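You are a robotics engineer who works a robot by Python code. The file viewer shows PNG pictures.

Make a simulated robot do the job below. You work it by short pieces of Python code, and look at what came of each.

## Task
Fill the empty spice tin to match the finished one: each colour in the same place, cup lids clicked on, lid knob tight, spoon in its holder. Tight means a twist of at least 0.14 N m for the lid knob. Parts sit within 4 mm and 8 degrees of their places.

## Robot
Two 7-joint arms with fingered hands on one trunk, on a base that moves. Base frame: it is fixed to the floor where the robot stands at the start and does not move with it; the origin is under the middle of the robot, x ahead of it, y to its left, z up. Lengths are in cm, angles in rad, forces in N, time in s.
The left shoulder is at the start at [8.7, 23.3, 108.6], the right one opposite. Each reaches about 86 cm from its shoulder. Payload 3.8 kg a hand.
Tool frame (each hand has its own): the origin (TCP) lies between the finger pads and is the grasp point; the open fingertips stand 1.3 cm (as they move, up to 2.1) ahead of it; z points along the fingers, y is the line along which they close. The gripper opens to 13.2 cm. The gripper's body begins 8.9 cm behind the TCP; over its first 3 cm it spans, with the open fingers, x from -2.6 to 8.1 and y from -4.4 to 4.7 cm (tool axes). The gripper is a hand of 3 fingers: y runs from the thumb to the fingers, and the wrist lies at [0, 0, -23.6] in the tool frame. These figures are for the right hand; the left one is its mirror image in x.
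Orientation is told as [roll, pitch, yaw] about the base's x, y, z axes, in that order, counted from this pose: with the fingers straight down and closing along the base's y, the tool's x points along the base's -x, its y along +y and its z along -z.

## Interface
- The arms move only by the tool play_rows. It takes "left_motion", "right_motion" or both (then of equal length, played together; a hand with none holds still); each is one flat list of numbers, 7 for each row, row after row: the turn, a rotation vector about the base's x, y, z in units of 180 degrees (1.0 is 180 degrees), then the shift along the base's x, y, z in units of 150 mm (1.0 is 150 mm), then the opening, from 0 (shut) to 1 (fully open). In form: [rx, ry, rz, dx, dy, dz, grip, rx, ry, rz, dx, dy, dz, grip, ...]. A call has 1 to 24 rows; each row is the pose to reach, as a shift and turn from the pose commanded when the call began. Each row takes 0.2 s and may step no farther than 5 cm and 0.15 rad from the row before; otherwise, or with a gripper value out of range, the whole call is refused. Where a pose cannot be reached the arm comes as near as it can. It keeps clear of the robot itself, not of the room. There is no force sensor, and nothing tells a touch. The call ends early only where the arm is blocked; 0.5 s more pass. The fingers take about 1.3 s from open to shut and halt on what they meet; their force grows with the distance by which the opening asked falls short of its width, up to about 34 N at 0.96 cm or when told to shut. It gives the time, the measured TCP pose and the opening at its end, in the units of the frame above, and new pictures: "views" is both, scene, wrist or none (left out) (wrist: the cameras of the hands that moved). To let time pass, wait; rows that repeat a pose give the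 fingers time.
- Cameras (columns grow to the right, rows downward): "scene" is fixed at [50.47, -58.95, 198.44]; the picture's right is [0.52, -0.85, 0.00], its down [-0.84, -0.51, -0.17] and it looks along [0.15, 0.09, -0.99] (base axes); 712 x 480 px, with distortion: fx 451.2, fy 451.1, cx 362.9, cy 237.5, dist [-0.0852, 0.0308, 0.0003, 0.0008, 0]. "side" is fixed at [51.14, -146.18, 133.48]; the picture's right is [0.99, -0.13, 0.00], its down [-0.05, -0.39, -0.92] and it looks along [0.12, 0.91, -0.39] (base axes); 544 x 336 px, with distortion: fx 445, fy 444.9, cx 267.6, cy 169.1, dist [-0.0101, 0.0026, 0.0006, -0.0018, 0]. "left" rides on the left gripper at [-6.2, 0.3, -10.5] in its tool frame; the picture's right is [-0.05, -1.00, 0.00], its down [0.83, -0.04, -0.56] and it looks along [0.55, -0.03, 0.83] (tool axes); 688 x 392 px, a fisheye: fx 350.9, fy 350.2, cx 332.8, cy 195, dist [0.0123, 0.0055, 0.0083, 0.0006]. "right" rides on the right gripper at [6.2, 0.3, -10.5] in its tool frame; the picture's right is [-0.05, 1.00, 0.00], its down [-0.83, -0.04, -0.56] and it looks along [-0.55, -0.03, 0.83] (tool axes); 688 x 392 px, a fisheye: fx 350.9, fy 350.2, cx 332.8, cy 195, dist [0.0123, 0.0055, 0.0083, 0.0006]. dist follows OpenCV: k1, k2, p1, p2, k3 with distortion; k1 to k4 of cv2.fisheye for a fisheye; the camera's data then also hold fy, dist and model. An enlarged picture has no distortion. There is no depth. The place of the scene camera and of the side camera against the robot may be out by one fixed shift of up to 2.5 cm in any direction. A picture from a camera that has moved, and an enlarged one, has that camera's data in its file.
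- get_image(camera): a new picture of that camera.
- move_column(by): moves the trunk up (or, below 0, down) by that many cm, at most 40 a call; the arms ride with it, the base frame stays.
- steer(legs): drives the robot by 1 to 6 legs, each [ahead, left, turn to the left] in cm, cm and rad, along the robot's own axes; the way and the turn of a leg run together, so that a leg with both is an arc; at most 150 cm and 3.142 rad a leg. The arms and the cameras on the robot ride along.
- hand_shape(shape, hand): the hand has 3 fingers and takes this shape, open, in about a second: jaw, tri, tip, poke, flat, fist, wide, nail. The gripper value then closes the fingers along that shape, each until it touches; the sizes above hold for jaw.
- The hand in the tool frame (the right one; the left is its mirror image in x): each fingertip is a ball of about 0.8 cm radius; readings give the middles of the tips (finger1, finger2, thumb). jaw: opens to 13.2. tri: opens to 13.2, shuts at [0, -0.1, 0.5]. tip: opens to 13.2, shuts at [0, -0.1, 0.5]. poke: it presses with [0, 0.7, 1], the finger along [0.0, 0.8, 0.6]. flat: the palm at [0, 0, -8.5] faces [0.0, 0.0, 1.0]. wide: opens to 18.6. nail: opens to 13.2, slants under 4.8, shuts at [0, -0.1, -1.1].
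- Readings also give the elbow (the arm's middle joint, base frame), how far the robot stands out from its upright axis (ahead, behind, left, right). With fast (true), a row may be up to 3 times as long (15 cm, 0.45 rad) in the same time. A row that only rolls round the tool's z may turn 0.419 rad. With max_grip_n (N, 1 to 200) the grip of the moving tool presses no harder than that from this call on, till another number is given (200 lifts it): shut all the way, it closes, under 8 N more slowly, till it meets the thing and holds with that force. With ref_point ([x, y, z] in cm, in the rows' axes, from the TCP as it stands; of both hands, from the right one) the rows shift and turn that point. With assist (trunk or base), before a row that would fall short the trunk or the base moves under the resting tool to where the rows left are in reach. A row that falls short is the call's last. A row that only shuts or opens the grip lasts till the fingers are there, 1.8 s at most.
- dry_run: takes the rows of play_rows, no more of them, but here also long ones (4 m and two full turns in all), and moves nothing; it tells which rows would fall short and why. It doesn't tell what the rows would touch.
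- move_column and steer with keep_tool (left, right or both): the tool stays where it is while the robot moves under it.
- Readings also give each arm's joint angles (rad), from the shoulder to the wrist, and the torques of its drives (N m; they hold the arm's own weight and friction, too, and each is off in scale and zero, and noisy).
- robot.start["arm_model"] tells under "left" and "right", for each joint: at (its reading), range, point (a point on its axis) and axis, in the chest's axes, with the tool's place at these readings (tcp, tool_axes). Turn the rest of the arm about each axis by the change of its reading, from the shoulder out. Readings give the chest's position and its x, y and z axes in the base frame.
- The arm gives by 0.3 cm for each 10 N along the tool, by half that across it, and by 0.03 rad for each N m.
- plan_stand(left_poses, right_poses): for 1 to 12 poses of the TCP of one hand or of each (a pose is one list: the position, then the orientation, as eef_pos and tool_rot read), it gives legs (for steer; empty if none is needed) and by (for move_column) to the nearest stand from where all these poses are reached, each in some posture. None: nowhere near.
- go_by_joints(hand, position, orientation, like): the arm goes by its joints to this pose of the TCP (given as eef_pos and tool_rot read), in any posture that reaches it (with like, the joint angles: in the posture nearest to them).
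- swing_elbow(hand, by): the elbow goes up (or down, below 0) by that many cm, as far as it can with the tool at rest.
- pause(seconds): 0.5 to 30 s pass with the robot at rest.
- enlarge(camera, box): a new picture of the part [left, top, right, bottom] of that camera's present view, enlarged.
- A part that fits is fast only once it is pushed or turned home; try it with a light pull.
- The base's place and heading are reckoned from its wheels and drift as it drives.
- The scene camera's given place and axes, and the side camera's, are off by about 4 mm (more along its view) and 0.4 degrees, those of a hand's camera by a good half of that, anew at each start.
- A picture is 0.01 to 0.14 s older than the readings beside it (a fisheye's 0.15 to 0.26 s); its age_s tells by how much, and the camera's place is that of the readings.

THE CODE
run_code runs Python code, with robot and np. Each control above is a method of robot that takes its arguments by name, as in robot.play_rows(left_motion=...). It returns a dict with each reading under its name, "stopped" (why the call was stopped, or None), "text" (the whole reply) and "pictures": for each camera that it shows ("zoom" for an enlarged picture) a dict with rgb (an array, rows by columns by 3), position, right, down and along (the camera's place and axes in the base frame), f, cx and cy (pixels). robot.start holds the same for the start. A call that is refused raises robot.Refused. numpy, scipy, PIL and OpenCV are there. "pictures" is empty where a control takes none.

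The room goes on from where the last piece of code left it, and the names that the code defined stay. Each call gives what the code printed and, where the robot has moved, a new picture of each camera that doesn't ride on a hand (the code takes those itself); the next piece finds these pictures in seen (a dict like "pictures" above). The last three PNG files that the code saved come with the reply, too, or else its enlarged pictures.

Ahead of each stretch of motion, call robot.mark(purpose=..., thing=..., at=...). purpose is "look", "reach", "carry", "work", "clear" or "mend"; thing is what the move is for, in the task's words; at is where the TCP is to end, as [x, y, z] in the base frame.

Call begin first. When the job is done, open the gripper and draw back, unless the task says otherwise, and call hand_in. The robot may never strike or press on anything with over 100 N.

Request:
begin()

```text
The code runs in /workdir/runs/start0.
time_s: 0.0
left_eef_pos: [43.35, -7.74, 103.53]
left_tool_rot: [0.0, 0.001, -0.001]
left_gripper_width: 13.18
left_shape: jaw
left_fingertips: [[-1.18, 7.41, 0.52], [1.2, 7.45, 0.54], [-0.04, -7.45, 0.42]]
left_joint angles: [2.236, 0.471, -0.997, 1.47, -1.377, 1.92, -0.014]
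left_joint torques: [16.81, 2.9, 8.94, 0.35, -0.12, -0.1, 0.03]
left_elbow: [40.2, 19.95, 116.75]
right_eef_pos: [33.29, -43.02, 106.41]
right_tool_rot: [-0.001, 0.0, -0.001]
right_gripper_width: 13.18
right_shape: jaw
right_fingertips: [[1.19, 7.35, 0.57], [-1.17, 7.43, 0.52], [-0.03, -7.43, 0.37]]
right_joint angles: [2.347, 0.201, 1.325, 2.019, 1.077, 1.927, -0.295]
right_joint torques: [11.68, 3.43, -5.14, -2.16, 0.08, 0.14, 0.03]
right_elbow: [38.62, -16.02, 118.17]
trunk travel left (down, up): [-37.5, 10.7]
robot x, y, heading: [-0.02, -0.09, -0.003]
stands out: [52.0, 28.0, 29.9, 51.6]
chest position: [4.0, -0.08, 107.29]
chest axes: [[0.8929, 0.0, -0.4503], [0.0, 1.0, 0.0], [0.4503, 0.0, 0.8929]]
at 0 s; pictures: scene, side
```

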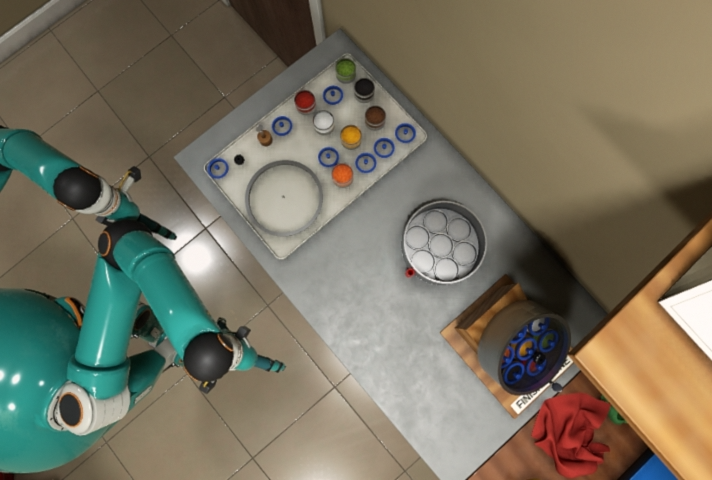

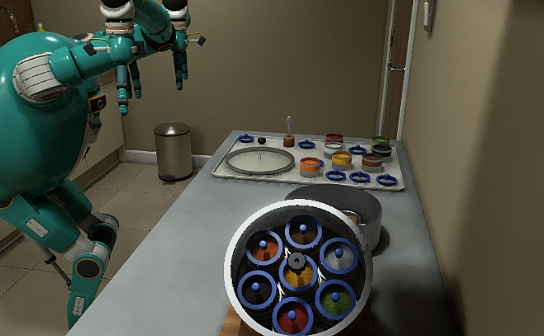

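```python
import cv2, json
from PIL import Image
print({k:(v if k not in('pictures','text') else None) for k,v in robot.start.items()})
for k,p in robot.start['pictures'].items():
    print(k,{a:b for a,b in p.items() if a!='rgb'})
def sv(p,name):
    Image.fromarray(np.asarray(p['rgb']).astype(np.uint8)).save(name)
Z={}
def zoom(cam,box,name):
    r=robot.enlarge(camera=cam,box=box)
    p=r['pictures']['zoom']; Z[name]=p; sv(p,name+'.png')
    print(name,p['rgb'].shape,{a:b for a,b in p.items() if a!='rgb'})
    return p
zoom('scene',[270,40,430,200],'a1')
zoom('scene',[380,180,510,310],'a2')
zoom('side',[210,185,390,336],'a3')
```

```text
{'stopped': None, 'text': None, 'time_s': 0.0, 'left_eef_pos': [43.35, -7.74, 103.53], 'left_tool_rot': [0.0, 0.001, -0.001], 'left_gripper_width': 13.18, 'left_shape': 'jaw', 'left_fingertips': [[-1.18, 7.41, 0.52], [1.2, 7.45, 0.54], [-0.04, -7.45, 0.42]], 'left_joint angles': [2.236, 0.471, -0.997, 1.47, -1.377, 1.92, -0.014], 'left_joint torques': [16.81, 2.9, 8.94, 0.35, -0.12, -0.1, 0.03], 'left_elbow': [40.2, 19.95, 116.75], 'right_eef_pos': [33.29, -43.02, 106.41], 'right_tool_rot': [-0.001, 0.0, -0.001], 'right_gripper_width': 13.18, 'right_shape': 'jaw', 'right_fingertips': [[1.19, 7.35, 0.57], [-1.17, 7.43, 0.52], [-0.03, -7.43, 0.37]], 'right_joint angles': [2.347, 0.201, 1.325, 2.019, 1.077, 1.927, -0.295], 'right_joint torques': [11.68, 3.43, -5.14, -2.16, 0.08, 0.14, 0.03], 'right_elbow': [38.62, -16.02, 118.17], 'trunk travel left (down, up)': [-37.5, 10.7], 'robot x, y, heading': [-0.02, -0.09, -0.003], 'stands out': [52.0, 28.0, 29.9, 51.6], 'chest position': [4.0, -0.08, 107.29], 'chest axes': [[0.8929, 0.0, -0.4503], [0.0, 1.0, 0.0], [0.4503, 0.0, 0.8929]], 'pictures': None, 'arm_model': {'left': {'at': [2.23507,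 0.47141, -0.99711, 1.46992, -1.37759, 1.91899, -0.01326], 'range': [[-1.15192, 2.96706], [-0.40143, 2.56563], [-2.56563, 2.56563], [0.03491, 2.51327], [-2.86234, 2.86234], [-2.00713, 2.00713], [-3.00197, 3.00197]], 'point': [[2.0, 17.39, 0.0], [3.61, 23.32, 3.15], [11.11, 23.16, 9.25], [27.96, 19.99, 24.22], [28.95, 11.27, 28.96], [26.07, -7.75, 35.24], [28.55, -7.75, 30.32]], 'axis': [[0.0, -0.9553, -0.2955], [-0.6165, -0.2327, 0.7522], [-0.7758, 0.0166, -0.6307], [0.5907, -0.3323, -0.7353], [0.1426, 0.9399, -0.3103], [0.8929, 0.0132, 0.4501], [-0.4502, 0.0, 0.8929]], 'slides': [False, False, False, False, False, False, False], 'tcp': [36.71, -7.75, 14.13], 'tool_axes': [[-0.8929, 0.0, -0.4502], [0.0, 1.0, 0.0], [0.4502, 0.0, -0.8929]]}, 'right': {'at': [2.34782, 0.20106, 1.32401, 2.01882, 1.07652, 1.92684, -0.29496], 'range': [[-1.15192, 2.96706], [-0.40143, 2.56563], [-2.56563, 2.56563], [0.03491, 2.51327], [-2.86234, 2.86234], [-2.00713, 2.00713], [-3.00197, 3.00197]], 'point': [[2.0, -17.39, 0.0], [3.45, -23.27, 3.31], [10.32, -20.36, 9.48], [26.02, -16.09, 25.39], [23.97, -24.92, 29.55], [15.87, -43.07, 33.37], [18.35, -43.07, 28.45]], 'axis': [[0.0, -0.9553, 0.2955], [0.7012, -0.2107, -0.6811], [0.7095, 0.3005, 0.6374], [0.6972, -0.4315, -0.5725], [-0.4001, -0.8968, 0.1886], [0.8544, -0.2906, 0.4309], [0.4503, 0.0, -0.8929]], 'slides': [False, False, False, False, False, False, False], 'tcp': [26.52, -43.07, 12.26], 'tool_axes': [[-0.8929, -0.0001, -0.4503], [-0.0001, 1.0, 0.0], [0.4503, 0.0, -0.8929]]}}}
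scene {'position': array([ 50.47, -58.95, 198.44]), 'right': array([ 0.5206, -0.8538,  0.    ]), 'down': array([-0.8412, -0.513 , -0.1708]), 'along': array([ 0.1458,  0.0889, -0.9853]), 'f': 451.2, 'cx': 362.9, 'cy': 237.5, 'fy': 451.1, 'dist': array([-0.0852,  0.0308,  0.0003,  0.0008,  0.    ]), 'model': 'radial', 'age_s': 0.072}
right {'position': array([ 27.07, -42.68, 117.05]), 'right': array([4.980e-02, 9.988e-01, 8.000e-04]), 'down': array([ 0.8304, -0.0418,  0.5555]), 'along': array([ 0.5548, -0.027 , -0.8315]), 'f': 350.9, 'cx': 332.8, 'cy': 195.0, 'fy': 350.2, 'dist': array([0.0123, 0.0055, 0.0083, 0.0006]), 'model': 'fisheye', 'age_s': 0.237}
left {'position': array([ 49.44,  -7.54, 113.95]), 'right': array([ 5.180e-02, -9.987e-01, -9.000e-04]), 'down': array([-0.8313, -0.0436,  0.554 ]), 'along': array([-0.5534, -0.028 , -0.8325]), 'f': 350.9, 'cx': 332.8, 'cy': 195.0, 'fy': 350.2, 'dist': array([0.0123, 0.0055, 0.0083, 0.0006]), 'model': 'fisheye', 'age_s': 0.174}
side {'position': array([  51.14, -146.18,  133.48]), 'right': array([ 0.991, -0.134,  0.   ]), 'down': array([-0.0525, -0.3883, -0.92  ]), 'along': array([ 0.1233,  0.9117, -0.3918]), 'f': 445.0, 'cx': 267.6, 'cy': 169.1, 'fy': 444.9, 'dist': array([-0.0101,  0.0026,  0.0006, -0.0018,  0.    ]), 'model': 'radial', 'age_s': 0.113}
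a1 (481, 712, 3) {'position': array([ 50.47, -58.95, 198.44]), 'right': array([ 0.5206, -0.8538,  0.    ]), 'down': array([-0.8412, -0.513 , -0.1708]), 'along': array([ 0.1458,  0.0889, -0.9853]), 'f': 1324.4, 'cx': 395.1, 'cy': 591.2, 'age_s': 0.072}
a2 (481, 712, 3) {'position': array([ 50.47, -58.95, 198.44]), 'right': array([ 0.5206, -0.8538,  0.    ]), 'down': array([-0.8412, -0.513 , -0.1708]), 'along': array([ 0.1458,  0.0889, -0.9853]), 'f': 1653.4, 'cx': 52.3, 'cy': 212.7, 'age_s': 0.072}
a3 (333, 544, 3) {'position': array([  51.14, -146.18,  133.48]), 'right': array([ 0.991, -0.134,  0.   ]), 'down': array([-0.0525, -0.3883, -0.92  ]), 'along': array([ 0.1233,  0.9117, -0.3918]), 'f': 978.3, 'cx': 200.1, 'cy': -35.1, 'age_s': 0.113}
at 0 s; pictures: a1.png, a2.png, a3.png
```

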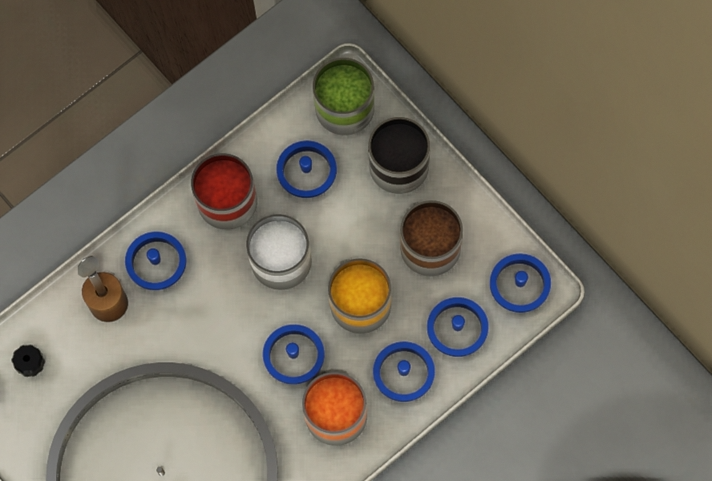

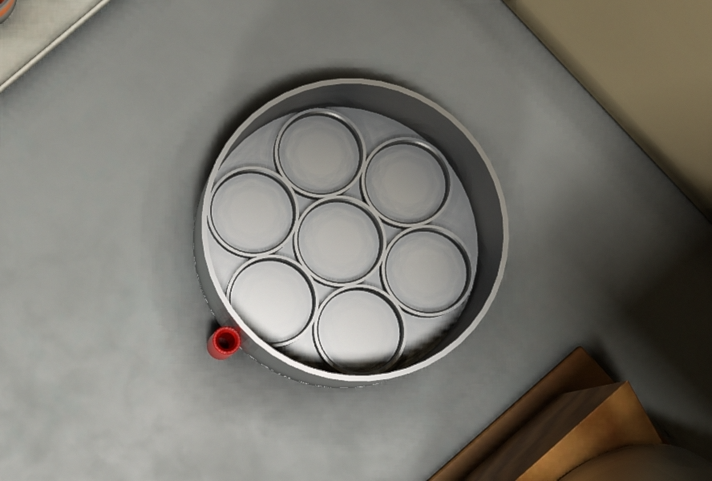

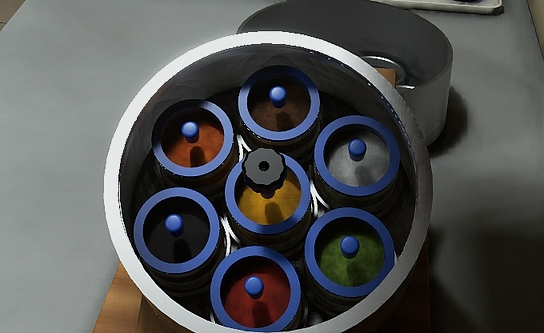

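```python
zoom('scene',[460,290,600,410],'b1')
zoom('side',[200,105,300,190],'b2')
zoom('side',[290,115,410,195],'b3')
```

```text
b1 (481, 712, 3) {'position': array([ 50.47, -58.95, 198.44]), 'right': array([ 0.5206, -0.8538,  0.    ]), 'down': array([-0.8412, -0.513 , -0.1708]), 'along': array([ 0.1458,  0.0889, -0.9853]), 'f': 1733.7, 'cx': -301.3, 'cy': -202.9, 'age_s': 0.072}
b2 (333, 544, 3) {'position': array([  51.14, -146.18,  133.48]), 'right': array([ 0.991, -0.134,  0.   ]), 'down': array([-0.0525, -0.3883, -0.92  ]), 'along': array([ 0.1233,  0.9117, -0.3918]), 'f': 1741.9, 'cx': 340.7, 'cy': 250.9, 'age_s': 0.113}
b3 (333, 544, 3) {'position': array([  51.14, -146.18,  133.48]), 'right': array([ 0.991, -0.134,  0.   ]), 'down': array([-0.0525, -0.3883, -0.92  ]), 'along': array([ 0.1233,  0.9117, -0.3918]), 'f': 1845.9, 'cx': -70.8, 'cy': 225.2, 'age_s': 0.113}
at 0 s; pictures: b1.png, b2.png, b3.png
```

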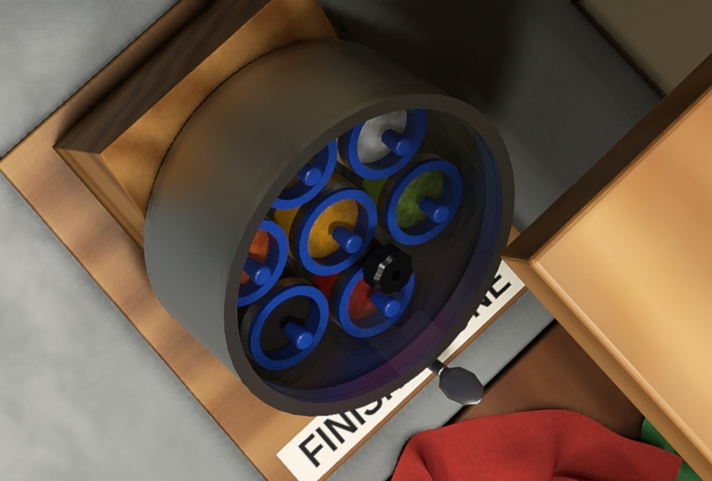

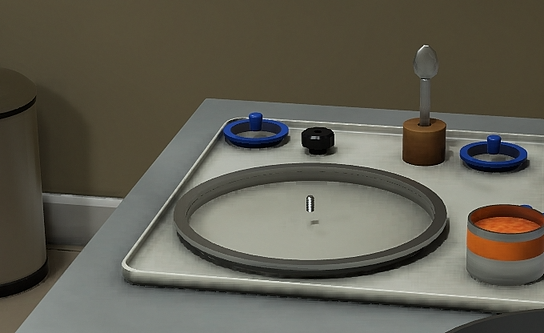

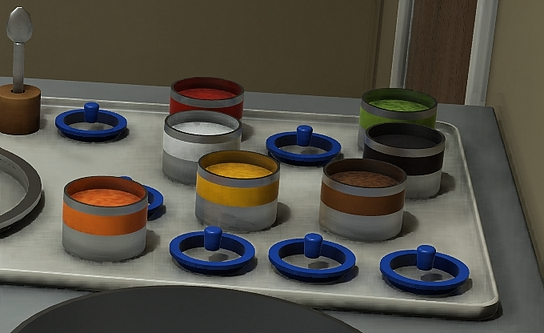

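```python
zoom('scene',[195,110,335,250],'c1')
zoom('scene',[510,340,590,410],'c2')
zoom('side',[250,105,310,155],'c3')
```

```text
c1 (481, 712, 3) {'position': array([ 50.47, -58.95, 198.44]), 'right': array([ 0.5206, -0.8538,  0.    ]), 'down': array([-0.8412, -0.513 , -0.1708]), 'along': array([ 0.1458,  0.0889, -0.9853]), 'f': 1522.3, 'cx': 691.6, 'cy': 438.5, 'age_s': 0.072}
c2 (481, 712, 3) {'position': array([ 50.47, -58.95, 198.44]), 'right': array([ 0.5206, -0.8538,  0.    ]), 'down': array([-0.8412, -0.513 , -0.1708]), 'along': array([ 0.1458,  0.0889, -0.9853]), 'f': 2933.7, 'cx': -888.1, 'cy': -674.5, 'age_s': 0.072}
c3 (333, 544, 3) {'position': array([  51.14, -146.18,  133.48]), 'right': array([ 0.991, -0.134,  0.   ]), 'down': array([-0.0525, -0.3883, -0.92  ]), 'along': array([ 0.1233,  0.9117, -0.3918]), 'f': 2960.7, 'cx': 189.3, 'cy': 426.6, 'age_s': 0.113}
at 0 s; pictures: c1.png, c2.png, c3.png
```

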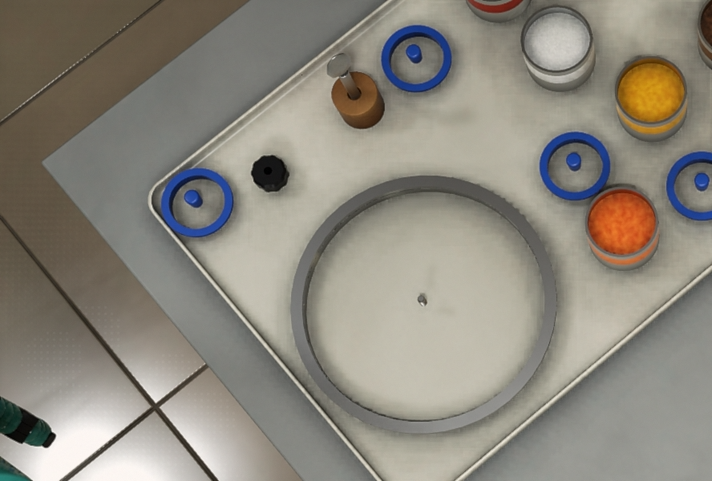

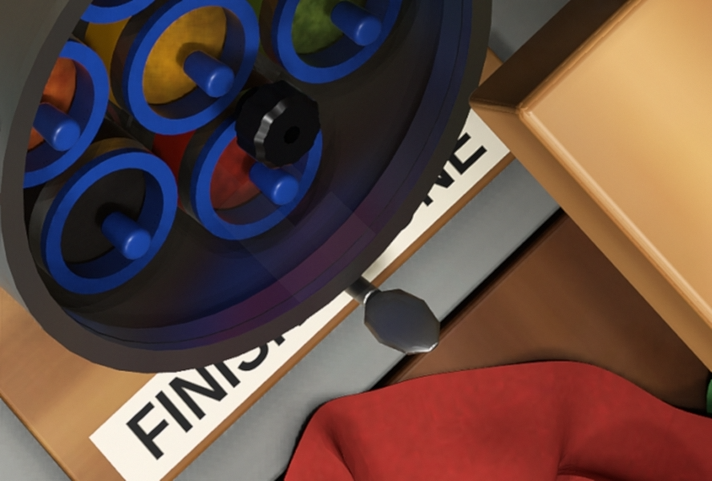

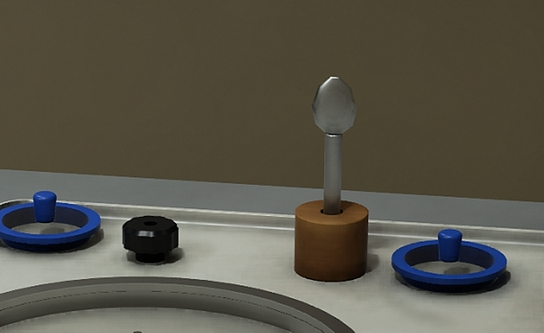

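```python
from scipy.spatial.transform import Rotation as Rot
from scipy.optimize import least_squares
np.set_printoptions(precision=3,suppress=True,linewidth=150)
def Rm(p): return np.array([p['right'],p['down'],p['along']],float)
def ray(p,uv):
    uv=np.array(uv,float).reshape(-1,1,2)
    K=np.array([[p['f'],0,p['cx']],[0,p.get('fy',p['f']),p['cy']],[0,0,1]])
    m=p.get('model')
    if m=='fisheye': n=cv2.fisheye.undistortPoints(uv,K,np.array(p['dist'],float).reshape(4,1))
    elif m=='radial': n=cv2.undistortPoints(uv,K,np.array(p['dist'],float))
    else: n=cv2.undistortPoints(uv,K,None)
    n=n.reshape(-1,2); d=np.c_[n,np.ones(len(n))]@Rm(p)
    d/=np.linalg.norm(d,axis=1)[:,None]
    return d
def proj(p,X):
    X=np.array(X,float).reshape(-1,3); c=(X-p['position'])@Rm(p).T
    K=np.array([[p['f'],0,p['cx']],[0,p.get('fy',p['f']),p['cy']],[0,0,1]])
    m=p.get('model')
    if m=='fisheye':
        r=np.hypot(c[:,0],c[:,1]); th=np.arctan2(r,c[:,2]); k=p['dist']
        td=th*(1+k[0]*th**2+k[1]*th**4+k[2]*th**6+k[3]*th**8); s=td/np.maximum(r,1e-9)
        return np.c_[K[0,0]*c[:,0]*s+K[0,2],K[1,1]*c[:,1]*s+K[1,2]]
    return cv2.projectPoints(c.reshape(-1,1,3),np.zeros(3),np.zeros(3),K,np.array(p['dist'],float) if m=='radial' else None)[0].reshape(-1,2)
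def onz(p,uv,z):
    d=ray(p,uv); t=(z-p['position'][2])/d[:,2]; return np.squeeze(p['position']+d*t[:,None])
def tri(obs):
    A=np.zeros((3,3));b=np.zeros(3)
    for p,uv in obs:
        d=ray(p,uv)[0];M=np.eye(3)-np.outer(d,d);A+=M;b+=M@p['position']
    X=np.linalg.solve(A,b)
    return X,[float(np.linalg.norm(np.cross(X-p['position'],ray(p,uv)[0]))) for p,uv in obs]
def img(cam,name):
    r=robot.get_image(camera=cam); p=r['pictures'][cam]; Z[name]=p; sv(p,name+'.png'); return p
img('left','l0');img('right','r0')
print('stud',tri([(Z['c1'],(423,296)),(Z['b2'],(310,196))]))
print('knob top',tri([(Z['c1'],(268,171)),(Z['b2'],(317,131))]))
print('lid1 knob top',tri([(Z['c1'],(191,196)),(Z['b2'],(255,114))]))
print('lid2 knob top',tri([(Z['c1'],(413,50)),(Z['b2'],(494,137))]))
print('lid A',tri([(Z['a1'],(521,276)),(Z['b3'],(426,248))]))
print('lid B',tri([(Z['a1'],(458,320)),(Z['b3'],(313,237))]))
print('lid C',tri([(Z['a1'],(404,366)),(Z['b3'],(212,230))]))
print('orange top',tri([(Z['a1'],(335,402)),(Z['b3'],(105,192))]))
print('green top',tri([(Z['a1'],(343,86)),(Z['b3'],(399,99))]))
print('table corner',tri([(Z['c1'],(42,162)),(Z['b2'],(205,98))]))
print('fin knob',tri([(Z['b1'],(396,276)),(Z['a3'],(264,166))]))
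```

```text
stud (array([ 65.47 , -25.672,  86.311]), [0.3466190885368855, 0.3466190885368958])
knob top (array([67.791, -9.852, 85.873]), [0.20518679162341513, 0.20518679162340708])
lid1 knob top (array([62.964, -6.132, 86.336]), [0.21243165128268257, 0.2124316512826597])
lid2 knob top (array([ 81.88 , -14.104,  86.174]), [0.20108376802663133, 0.2010837680266432])
lid A (array([ 97.311, -43.447,  85.973]), [0.23342783759354008, 0.23342783759355823])
lid B (array([ 90.764, -40.751,  85.964]), [0.26522556829704047, 0.2652255682970526])
lid C (array([ 84.56 , -38.881,  86.013]), [0.27195726486520105, 0.27195726486521865])
orange top (array([ 78.076, -35.784,  87.797]), [0.29365294710543016, 0.29365294710538886])
green top (array([103.915, -20.697,  87.874]), [0.15906119952565348, 0.15906119952567446])
table corner (array([59.452,  6.718, 83.755]), [0.20408359575472715, 0.20408359575474197])
fin knob (array([ 62.011, -97.109,  98.874]), [0.3032354170025867, 0.303235417002609])
at 0 s; pictures: l0.png, r0.png
```

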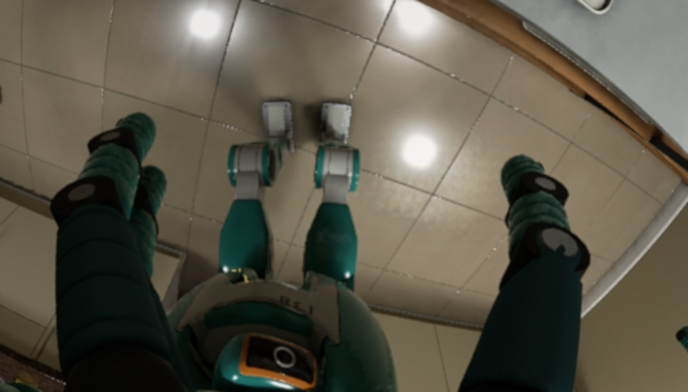

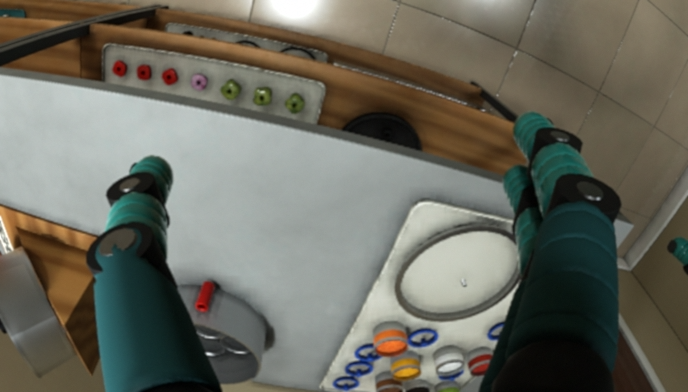

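```python
S=robot.start['pictures']['scene']; SD=robot.start['pictures']['side']
zt=83.7
print('table',onz(S,[(175,157),(341,30),(437,478),(600,305)],zt))
print('tray',onz(S,[(204,166),(349,52),(429,137),(280,260)],84.5))
a1=Z['a1']
cups0={'green':(343,86),'black':(399,145),'brown':(432,229),'yellow':(360,288),'white':(278,243),'red':(222,181),'orange':(335,402)}
for k,v in cups0.items(): print(k,onz(a1,v,87.8))
print('cup dia',np.linalg.norm(onz(a1,(329,288),87.8)-onz(a1,(391,288),87.8)))
for v in [(306,161),(153,255),(293,349),(404,366),(458,320),(521,276)]: print('lid',onz(a1,v,86.05))
a2=Z['a2']
print('sockets',onz(a2,[(339,240),(272,300),(358,328),(425,270),(405,182),(319,152),(253,212)],84.5))
zoom('side',[280,175,390,260],'d1')
zoom('scene',[395,190,495,295],'d2')
zoom('right',[150,260,290,392],'d3')
```

```text
table [[  59.835    6.48    83.7  ]
 [ 115.611  -11.863   83.7  ]
 [  26.413  -94.554   83.7  ]
 [  84.147 -109.821   83.7  ]]
tray [[ 61.783  -2.322  84.5  ]
 [110.358 -17.846  84.5  ]
 [ 99.922 -49.553  84.5  ]
 [ 51.356 -33.653  84.5  ]]
green [104.122 -20.692  87.8  ]
black [101.838 -28.037  87.8  ]
brown [ 96.485 -34.737  87.8  ]
yellow [ 88.424 -32.176  87.8  ]
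white [ 88.228 -23.741  87.8  ]
red [ 90.613 -16.305  87.8  ]
orange [ 78.374 -35.814  87.8  ]
cup dia 5.473969251717395
lid [ 96.888 -21.12   86.05 ]
lid [ 81.99  -14.182  86.05 ]
lid [ 81.04  -29.672  86.05 ]
lid [ 84.829 -38.924  86.05 ]
lid [ 91.009 -40.808  86.05 ]
lid [ 97.524 -43.504  86.05 ]
sockets [[ 76.09  -66.747  84.5  ]
 [ 70.015 -64.867  84.5  ]
 [ 71.424 -70.917  84.5  ]
 [ 77.368 -72.898  84.5  ]
 [ 82.08  -68.661  84.5  ]
 [ 80.805 -62.44   84.5  ]
 [ 74.681 -60.629  84.5  ]]
d1 (333, 544, 3) {'position': array([  51.14, -146.18,  133.48]), 'right': array([ 0.991, -0.134,  0.   ]), 'down': array([-0.052, -0.388, -0.92 ]), 'along': array([ 0.123,  0.912, -0.392]), 'f': 1738.6, 'cx': 8.0, 'cy': -23.0, 'age_s': 0.113}
d2 (481, 712, 3) {'position': array([ 50.47, -58.95, 198.44]), 'right': array([ 0.521, -0.854,  0.   ]), 'down': array([-0.841, -0.513, -0.171]), 'along': array([ 0.146,  0.089, -0.985]), 'f': 2049.7, 'cx': -19.3, 'cy': 217.5, 'age_s': 0.072}
d3 (688, 688, 3) {'position': array([ 27.07, -42.68, 117.05]), 'right': array([0.05 , 0.999, 0.001]), 'down': array([ 0.83 , -0.042,  0.555]), 'along': array([ 0.555, -0.027, -0.832]), 'f': 1321.8, 'cx': 851.5, 'cy': -240.5, 'age_s': 0.237}
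at 0 s; pictures: d1.png, d2.png, d3.png
```

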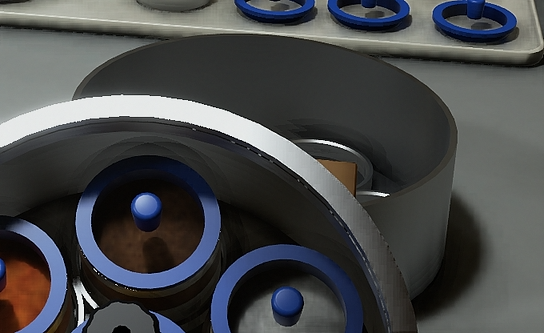

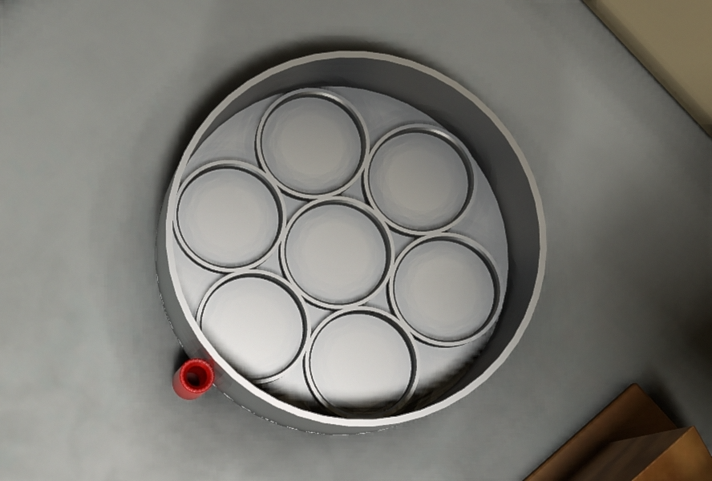

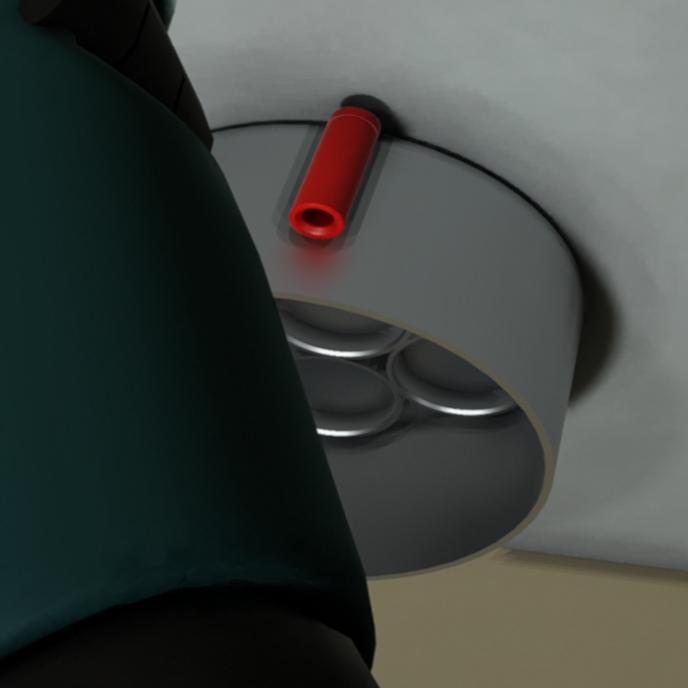

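```python
def ony(p,uv,y):
    d=ray(p,uv); t=(y-p['position'][1])/d[:,1]; return np.squeeze(p['position']+d*t[:,None])
print('chest',ony(SD,[(104,103),(100,130),(90,170)],0))
print('knee',ony(SD,[(117,228),(105,255),(75,325)],-10))
zoom('side',[0,0,220,336],'e1')
zoom('scene',[0,120,300,480],'e2')
yw=-0.32
def P(x,y,z,yaw=yw): return [x,y,z,0,0,yaw]
for nm,ps in dict(green=[P(104,-20.7,88)],lidA=[P(97.4,-43.5,86)],tin=[P(82,-68.7,90)],allr=[P(104,-20.7,88),P(97.4,-43.5,86),P(82,-68.7,90),P(77,-73,90),P(63,-6,86)],two=[P(104,-20.7,88),P(77,-73,90)]).items():
    try:
        r=robot.plan_stand(right_poses=ps); print(nm,r['text'])
    except Exception as e: print(nm,e)
```

```text
chest [[17.693  0.    96.892]
 [15.174  0.    87.872]
 [ 9.901  0.    73.824]]
knee [[ 18.245 -10.     56.264]
 [ 12.906 -10.     45.938]
 [ -1.768 -10.     16.783]]
e1 (333, 544, 3) {'position': array([  51.14, -146.18,  133.48]), 'right': array([ 0.991, -0.134,  0.   ]), 'down': array([-0.052, -0.388, -0.92 ]), 'along': array([ 0.123,  0.912, -0.392]), 'f': 439.8, 'cx': 277.3, 'cy': 167.6, 'age_s': 0.113}
e2 (481, 712, 3) {'position': array([ 50.47, -58.95, 198.44]), 'right': array([ 0.521, -0.854,  0.   ]), 'down': array([-0.841, -0.513, -0.171]), 'along': array([ 0.146,  0.089, -0.985]), 'f': 570.2, 'cx': 487.7, 'cy': 156.3, 'age_s': 0.072}
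green legs: [[60.0, 37.5, 0.0]]
by: 0.0
lidA legs: [[90.0, 30.0, 0.0]]
by: 0.0
tin legs: [[15.0, -30.0, 0.0], [0.0, 0.0, 0.524]]
by: 0.0
allr legs: None
by: None
two legs: None
by: None
at 0 s; pictures: scene, side, e1.png, e2.png
```

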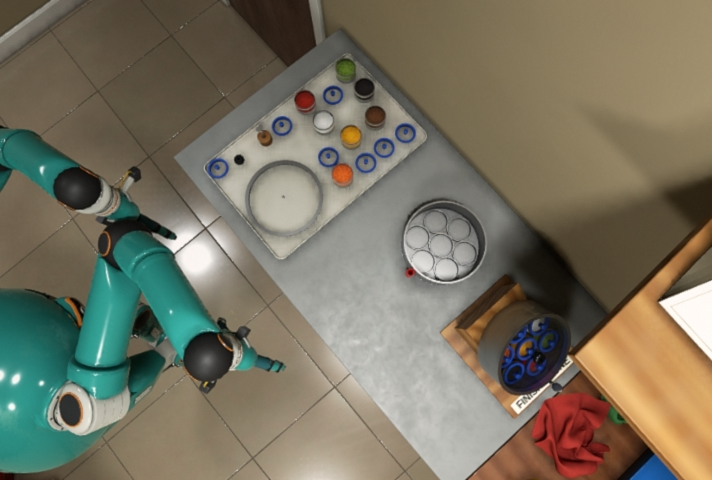

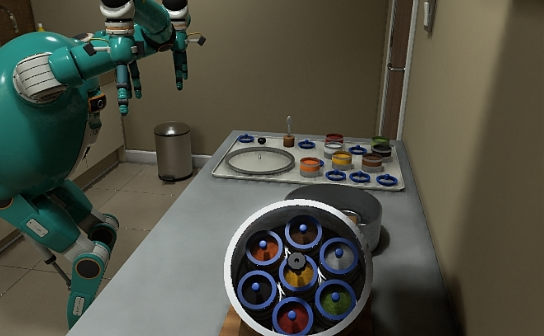

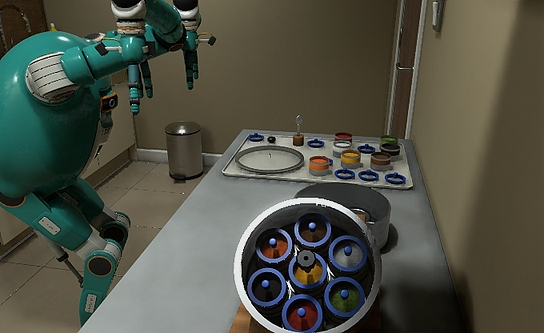

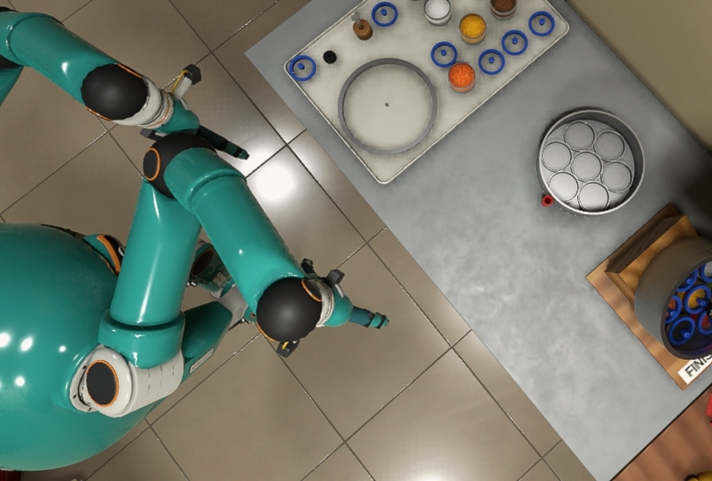

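```python
AM=robot.start['arm_model']
def fk(side,q):
    m=AM[side]; T=np.eye(4); pts=[]
    for i in range(7):
        a=np.array(m['axis'][i],float);a/=np.linalg.norm(a);p=np.array(m['point'][i],float)
        R=Rot.from_rotvec(a*(q[i]-m['at'][i])).as_matrix()
        pts.append(T[:3,:3]@p+T[:3,3])
        Ti=np.eye(4);Ti[:3,:3]=R;Ti[:3,3]=p-R@p;T=T@Ti
    return T[:3,:3]@np.array(m['tcp'])+T[:3,3], T[:3,:3]@np.array(m['tool_axes']).T, np.array(pts)
R0=np.array([[-1,0,0],[0,1,0],[0,0,-1.]])
def Rtool(rpy): return Rot.from_euler('xyz',rpy).as_matrix()@R0
st=robot.start
Cp=np.array(st['chest position']);CR=np.array(st['chest axes']).T
for s in('left','right'):
    p,R,pts=fk(s,st[s+'_joint angles']); print(Cp+CR@p, st[s+'_eef_pos']); print(Cp+pts@CR.T)
print('feet',onz(Z['l0'],[(262,102),(290,102),(322,103),(351,103)],2))
for s in('left','right'):
    T=np.array(st[s+'_eef_pos'])+np.array(st[s+'_fingertips'])@Rtool(st[s+'_tool_rot']).T
    print(s,T,proj(S,T),proj(SD,T))
zoom('side',[95,20,215,120],'f1')
zoom('scene',[200,300,300,400],'f2')
zoom('scene',[100,160,200,260],'f3')
```

```text
[ 43.109  -7.83  103.409] [43.35, -7.74, 103.53]
[[  5.786  17.31  106.389]
 [  8.641  23.24  108.479]
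 [ 18.083  23.074 110.556]
 [ 39.863  19.89  116.353]
 [ 42.872  11.168 120.143]
 [ 43.109  -7.851 127.05 ]
 [ 43.109  -7.846 121.54 ]]
[ 33.208 -43.144 106.249] [33.29, -43.02, 106.41]
[[  5.786 -17.47  106.389]
 [  8.572 -23.35  108.69 ]
 [ 17.486 -20.441 111.099]
 [ 38.677 -16.175 118.215]
 [ 38.724 -25.009 122.845]
 [ 33.217 -43.165 129.894]
 [ 33.213 -43.16  124.384]]
feet [[ 11.332  14.398   2.   ]
 [ 11.554   4.884   2.   ]
 [ 11.611  -5.81    2.   ]
 [ 12.132 -15.444   2.   ]]
left [[ 44.537  -0.331 103.009]
 [ 42.157  -0.289 102.991]
 [ 43.382 -15.19  103.11 ]] [[125.063 198.229]
 [118.768 207.036]
 [174.458 236.587]] [[187.002  81.912]
 [179.546  82.149]
 [181.403  92.292]]
right [[ 32.107 -35.669 105.833]
 [ 34.467 -35.592 105.883]
 [ 33.313 -50.45  106.047]] [[218.257 332.473]
 [224.23  322.314]
 [281.923 366.871]] [[130.377 102.042]
 [140.264 101.433]
 [125.913 118.076]]
f1 (333, 544, 3) {'position': array([  51.14, -146.18,  133.48]), 'right': array([ 0.991, -0.134,  0.   ]), 'down': array([-0.052, -0.388, -0.92 ]), 'along': array([ 0.123,  0.912, -0.392]), 'f': 1476.7, 'cx': 645.7, 'cy': 495.7, 'age_s': 0.113}
f2 (481, 712, 3) {'position': array([ 50.47, -58.95, 198.44]), 'right': array([ 0.521, -0.854,  0.   ]), 'down': array([-0.841, -0.513, -0.171]), 'along': array([ 0.146,  0.089, -0.985]), 'f': 2101.5, 'cx': 890.6, 'cy': -292.0, 'age_s': 0.072}
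f3 (481, 712, 3) {'position': array([ 50.47, -58.95, 198.44]), 'right': array([ 0.521, -0.854,  0.   ]), 'down': array([-0.841, -0.513, -0.171]), 'along': array([ 0.146,  0.089, -0.985]), 'f': 2106.8, 'cx': 1373.7, 'cy': 373.0, 'age_s': 0.072}
at 0 s; pictures: f1.png, f2.png, f3.png
```

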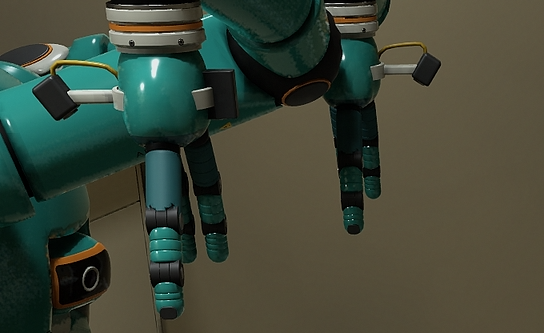

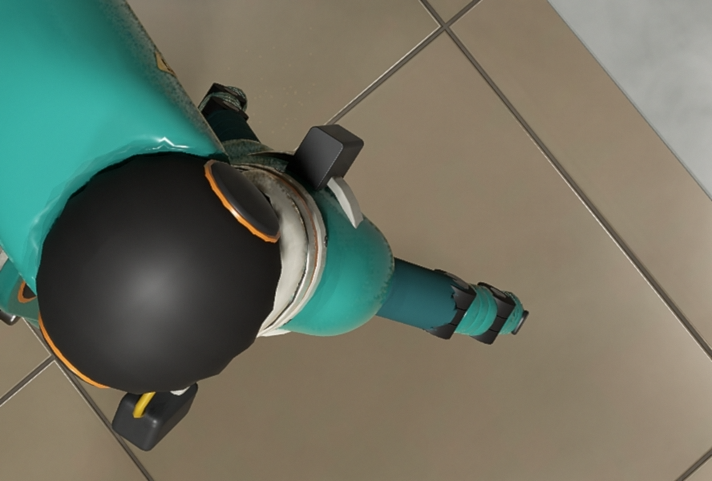

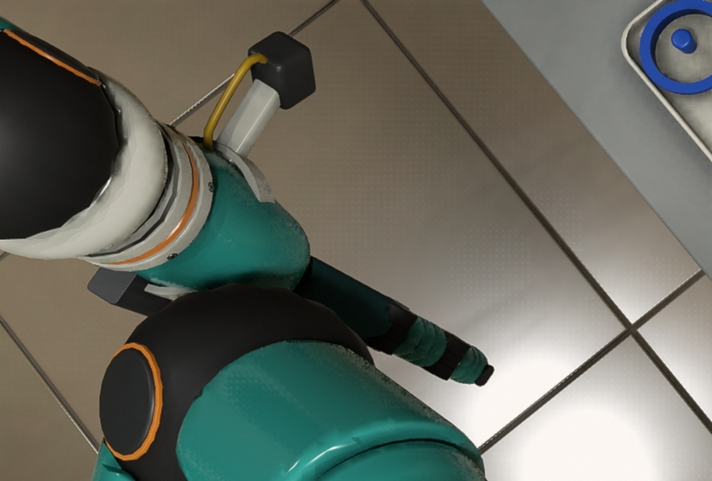

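```python
print(tri([(Z['f1'],(169,307)),(Z['f2'],(514,316))]),'true',[33.313,-50.45,106.047])
print(tri([(Z['f1'],(353,223)),(Z['f3'],(477,370))]),'true',[43.382,-15.19,103.11])
# right hand camera check
print('stud',tri([(Z['c1'],(423,296)),(Z['b2'],(310,196)),(Z['r0'],(463.5,284))]))
print('holder top',tri([(Z['d2'],(197,376)),(Z['d3'],(317,219))]))
print(proj(Z['r0'],[[65.47,-25.67,86.3],[78.2,-35.8,87.8]]))
def ik(side,Cp,CR,pos,R,q0,w=1e-3):
    m=AM[side]; lo=np.array(m['range'])[:,0]+.03; hi=np.array(m['range'])[:,1]-.03
    pt=CR.T@(np.array(pos)-Cp); Rt=CR.T@R; q0=np.clip(q0,lo+1e-3,hi-1e-3)
    def f(q):
        p,Rr,_=fk(side,q); return np.r_[p-pt,20*Rot.from_matrix(Rr@Rt.T).as_rotvec(),w*(q-q0)]
    s=least_squares(f,q0,bounds=(lo,hi),max_nfev=60)
    return s.x,np.linalg.norm(s.fun[:6])
print(robot.dry_run(right_motion=[0,0,0,1.0,0,0,1, 0,0,0,2,0,0,1, 0,0,0,2.3,0.8,-1,1,0,0,0,2.7,1.3,-1.2,1])['text'])
```

```text
(array([ 33.388, -50.759, 107.394]), [0.2852810700240495, 0.2852810700240497]) true [33.313, -50.45, 106.047]
(array([ 43.171, -15.914, 104.85 ]), [0.21267485505412803, 0.21267485505413167]) true [43.382, -15.19, 103.11]
stud (array([ 65.325, -25.464,  85.553]), [0.5924209770065362, 0.6205100368970561, 0.7969196047129259])
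holder top (array([ 65.587, -63.51 ,  87.173]), [0.006613002644950643, 0.006613002644951203])
[[465.27  293.712]
 [390.806 354.737]]
right hand would fall short: row 4 (row 4: the arm is stretched; short by 5.2 cm and 0.0 rad; no clear posture reaches the last pose from here; it does with the base 10.0 cm ahead and 0.0 to the left; it does with the tool turned by [0.367, -0.367, 0.0] rad about the base axes; with assist the robot looks for a place from which the rows are in reach)
right fingertips at the last pose, as now bent (base frame): [[72.6, -16.2, 87.9], [75.0, -16.2, 87.9], [73.8, -31.1, 88.0]]
at 0 s; pictures: scene, side
```

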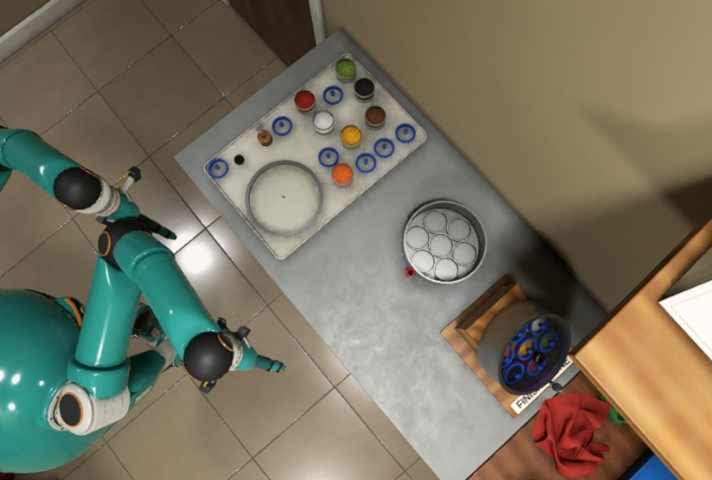

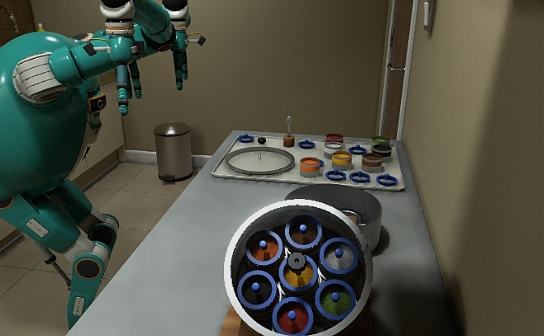

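```python
b1=Z['b1'];a3=Z['a3']
obs={'green':((439,213),(349,243)),'white':((400,146),(357,146)),'black':((303,339),(174,222)),'red':((390,309),(254,286)),'orange':((262,274),(189,128))}
F={k:tri([(b1,a),(a3,b)])[0] for k,(a,b) in obs.items()}
for k in F: print(k,F[k])
A=np.array(list(F.values())); c=(F['green']+F['orange']+F['white']+F['black'])/4
n=np.linalg.svd(A-A.mean(0))[2][2]; n*=np.sign(n[2]); print('n',n,'c',c)
e1=F['red']-c;e1-=n*(e1@n);e1/=np.linalg.norm(e1);e2=np.cross(n,e1)
for k in F: d=F[k]-c; print(k,np.degrees(np.arctan2(d@e2,d@e1)),np.hypot(d@e1,d@e2))
kn=tri([(Z['b1'],(396,276)),(Z['a3'],(264,166))])[0]; print('knob',(kn-c)@np.array([e1,e2,n]).T)
for uv in [(360,291),(402,320),(432,345),(381,339),(418,301)]:
    d=ray(Z['c2'],uv)[0]; o=Z['c2']['position']
    t=(11.0-(o-c)@e1)/(d@e1); X=o+t*d; print(uv,(X-c)@np.array([e1,e2,n]).T)
print('view in tin frame',ray(Z['c2'],(402,320))[0]@np.array([e1,e2,n]).T)
p=zoom('scene',[540,372,575,402],'g1')
p=zoom('side',[278,110,302,152],'g2')
p=zoom('scene',[250,118,280,150],'g3')
```

```text
green [ 67.018 -99.332  94.317]
white [ 68.659 -94.352  97.911]
black [ 56.596 -95.917  94.335]
red [  60.938 -100.17    92.408]
orange [ 58.229 -90.979  98.034]
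n [-0.173 -0.548  0.819] c [ 62.626 -95.145  96.149]
green 60.126101756151634 6.339422503833601
white 120.32922554113203 6.335456299307387
black -59.58190664715976 6.344080805267369
red 2.328511713860992e-15 6.487955447991904
orange -119.98559949200717 6.343691590472083
knob [0.119 0.006 3.413]
(360, 291) [11.     0.314  1.546]
(402, 320) [11.     0.404  3.392]
(432, 345) [11.     0.347  4.785]
(381, 339) [11.    -0.589  3.363]
(418, 301) [11.     1.291  3.294]
view in tin frame [ 0.816  0.208 -0.54 ]
g1 (481, 712, 3) {'position': array([ 50.47, -58.95, 198.44]), 'right': array([ 0.521, -0.854,  0.   ]), 'down': array([-0.841, -0.513, -0.171]), 'along': array([ 0.146,  0.089, -0.985]), 'f': 6657.5, 'cx': -2580.6, 'cy': -2016.8, 'age_s': 0.072}
g2 (333, 544, 3) {'position': array([  51.14, -146.18,  133.48]), 'right': array([ 0.991, -0.134,  0.   ]), 'down': array([-0.052, -0.388, -0.92 ]), 'along': array([ 0.123,  0.912, -0.392]), 'f': 3518.1, 'cx': 94.7, 'cy': 467.7, 'age_s': 0.113}
g3 (481, 712, 3) {'position': array([ 50.47, -58.95, 198.44]), 'right': array([ 0.521, -0.854,  0.   ]), 'down': array([-0.841, -0.513, -0.171]), 'along': array([ 0.146,  0.089, -0.985]), 'f': 6604.7, 'cx': 1803.0, 'cy': 1770.2, 'age_s': 0.072}
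at 0 s; pictures: g1.png, g2.png, g3.png
```

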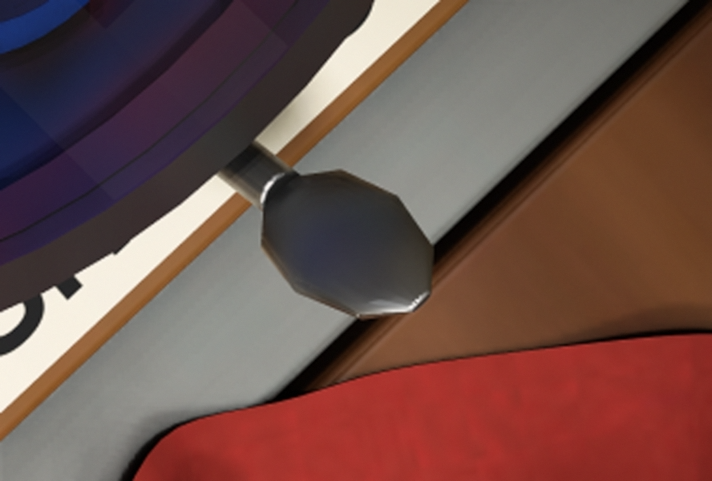

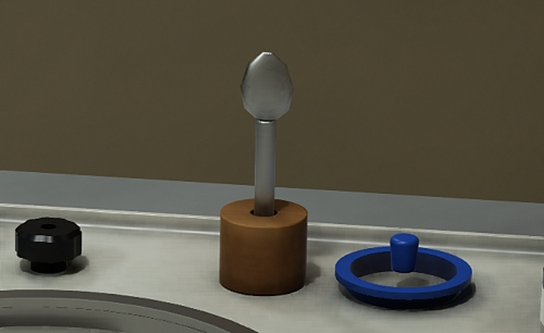

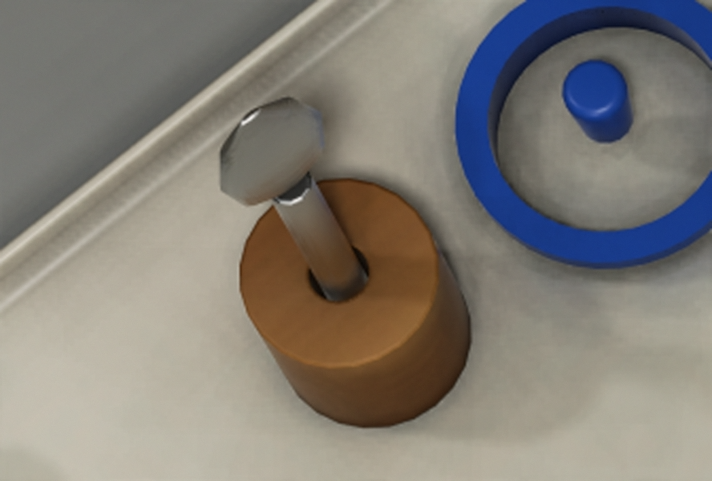

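```python
zoom('side',[0,150,200,336],'h1')
zoom('left',[190,80,400,300],'h2')
zoom('right',[330,30,660,260],'h3')
th=np.radians(-18.3); U=np.array([np.cos(th),np.sin(th),0]); V=np.array([-np.sin(th),np.cos(th),0])
def uv_(X): X=np.array(X); return np.stack([X@U,X@V,X[...,2]],-1)
print(uv_(onz(Z['r0'],[(2,68),(200,100),(320,126),(500,175),(632,222)],82.2)))
print(uv_(onz(Z['r0'],[(475,83),(165,6)],0)))
```

```text
h1 (333, 544, 3) {'position': array([  51.14, -146.18,  133.48]), 'right': array([ 0.991, -0.134,  0.   ]), 'down': array([-0.052, -0.388, -0.92 ]), 'along': array([ 0.123,  0.912, -0.392]), 'f': 795.0, 'cx': 501.3, 'cy': 34.2, 'age_s': 0.113}
h2 (688, 688, 3) {'position': array([ 49.44,  -7.54, 113.95]), 'right': array([ 0.052, -0.999, -0.001]), 'down': array([-0.831, -0.044,  0.554]), 'along': array([-0.553, -0.028, -0.833]), 'f': 1001.3, 'cx': 466.6, 'cy': 360.4, 'age_s': 0.174}
h3 (688, 688, 3) {'position': array([ 27.07, -42.68, 117.05]), 'right': array([0.05 , 0.999, 0.001]), 'down': array([ 0.83 , -0.042,  0.555]), 'along': array([ 0.555, -0.027, -0.832]), 'f': 475.0, 'cx': 3.9, 'cy': 454.2, 'age_s': 0.237}
[[ 53.742 -72.846  82.2  ]
 [ 53.471 -42.83   82.2  ]
 [ 53.342 -29.477  82.2  ]
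 [ 53.142  -6.602  82.2  ]
 [ 53.422  24.236  82.2  ]]
[[ 54.685  24.897   0.   ]
 [ 55.578 -85.97    0.   ]]
at 0 s; pictures: h1.png, h2.png, h3.png
```

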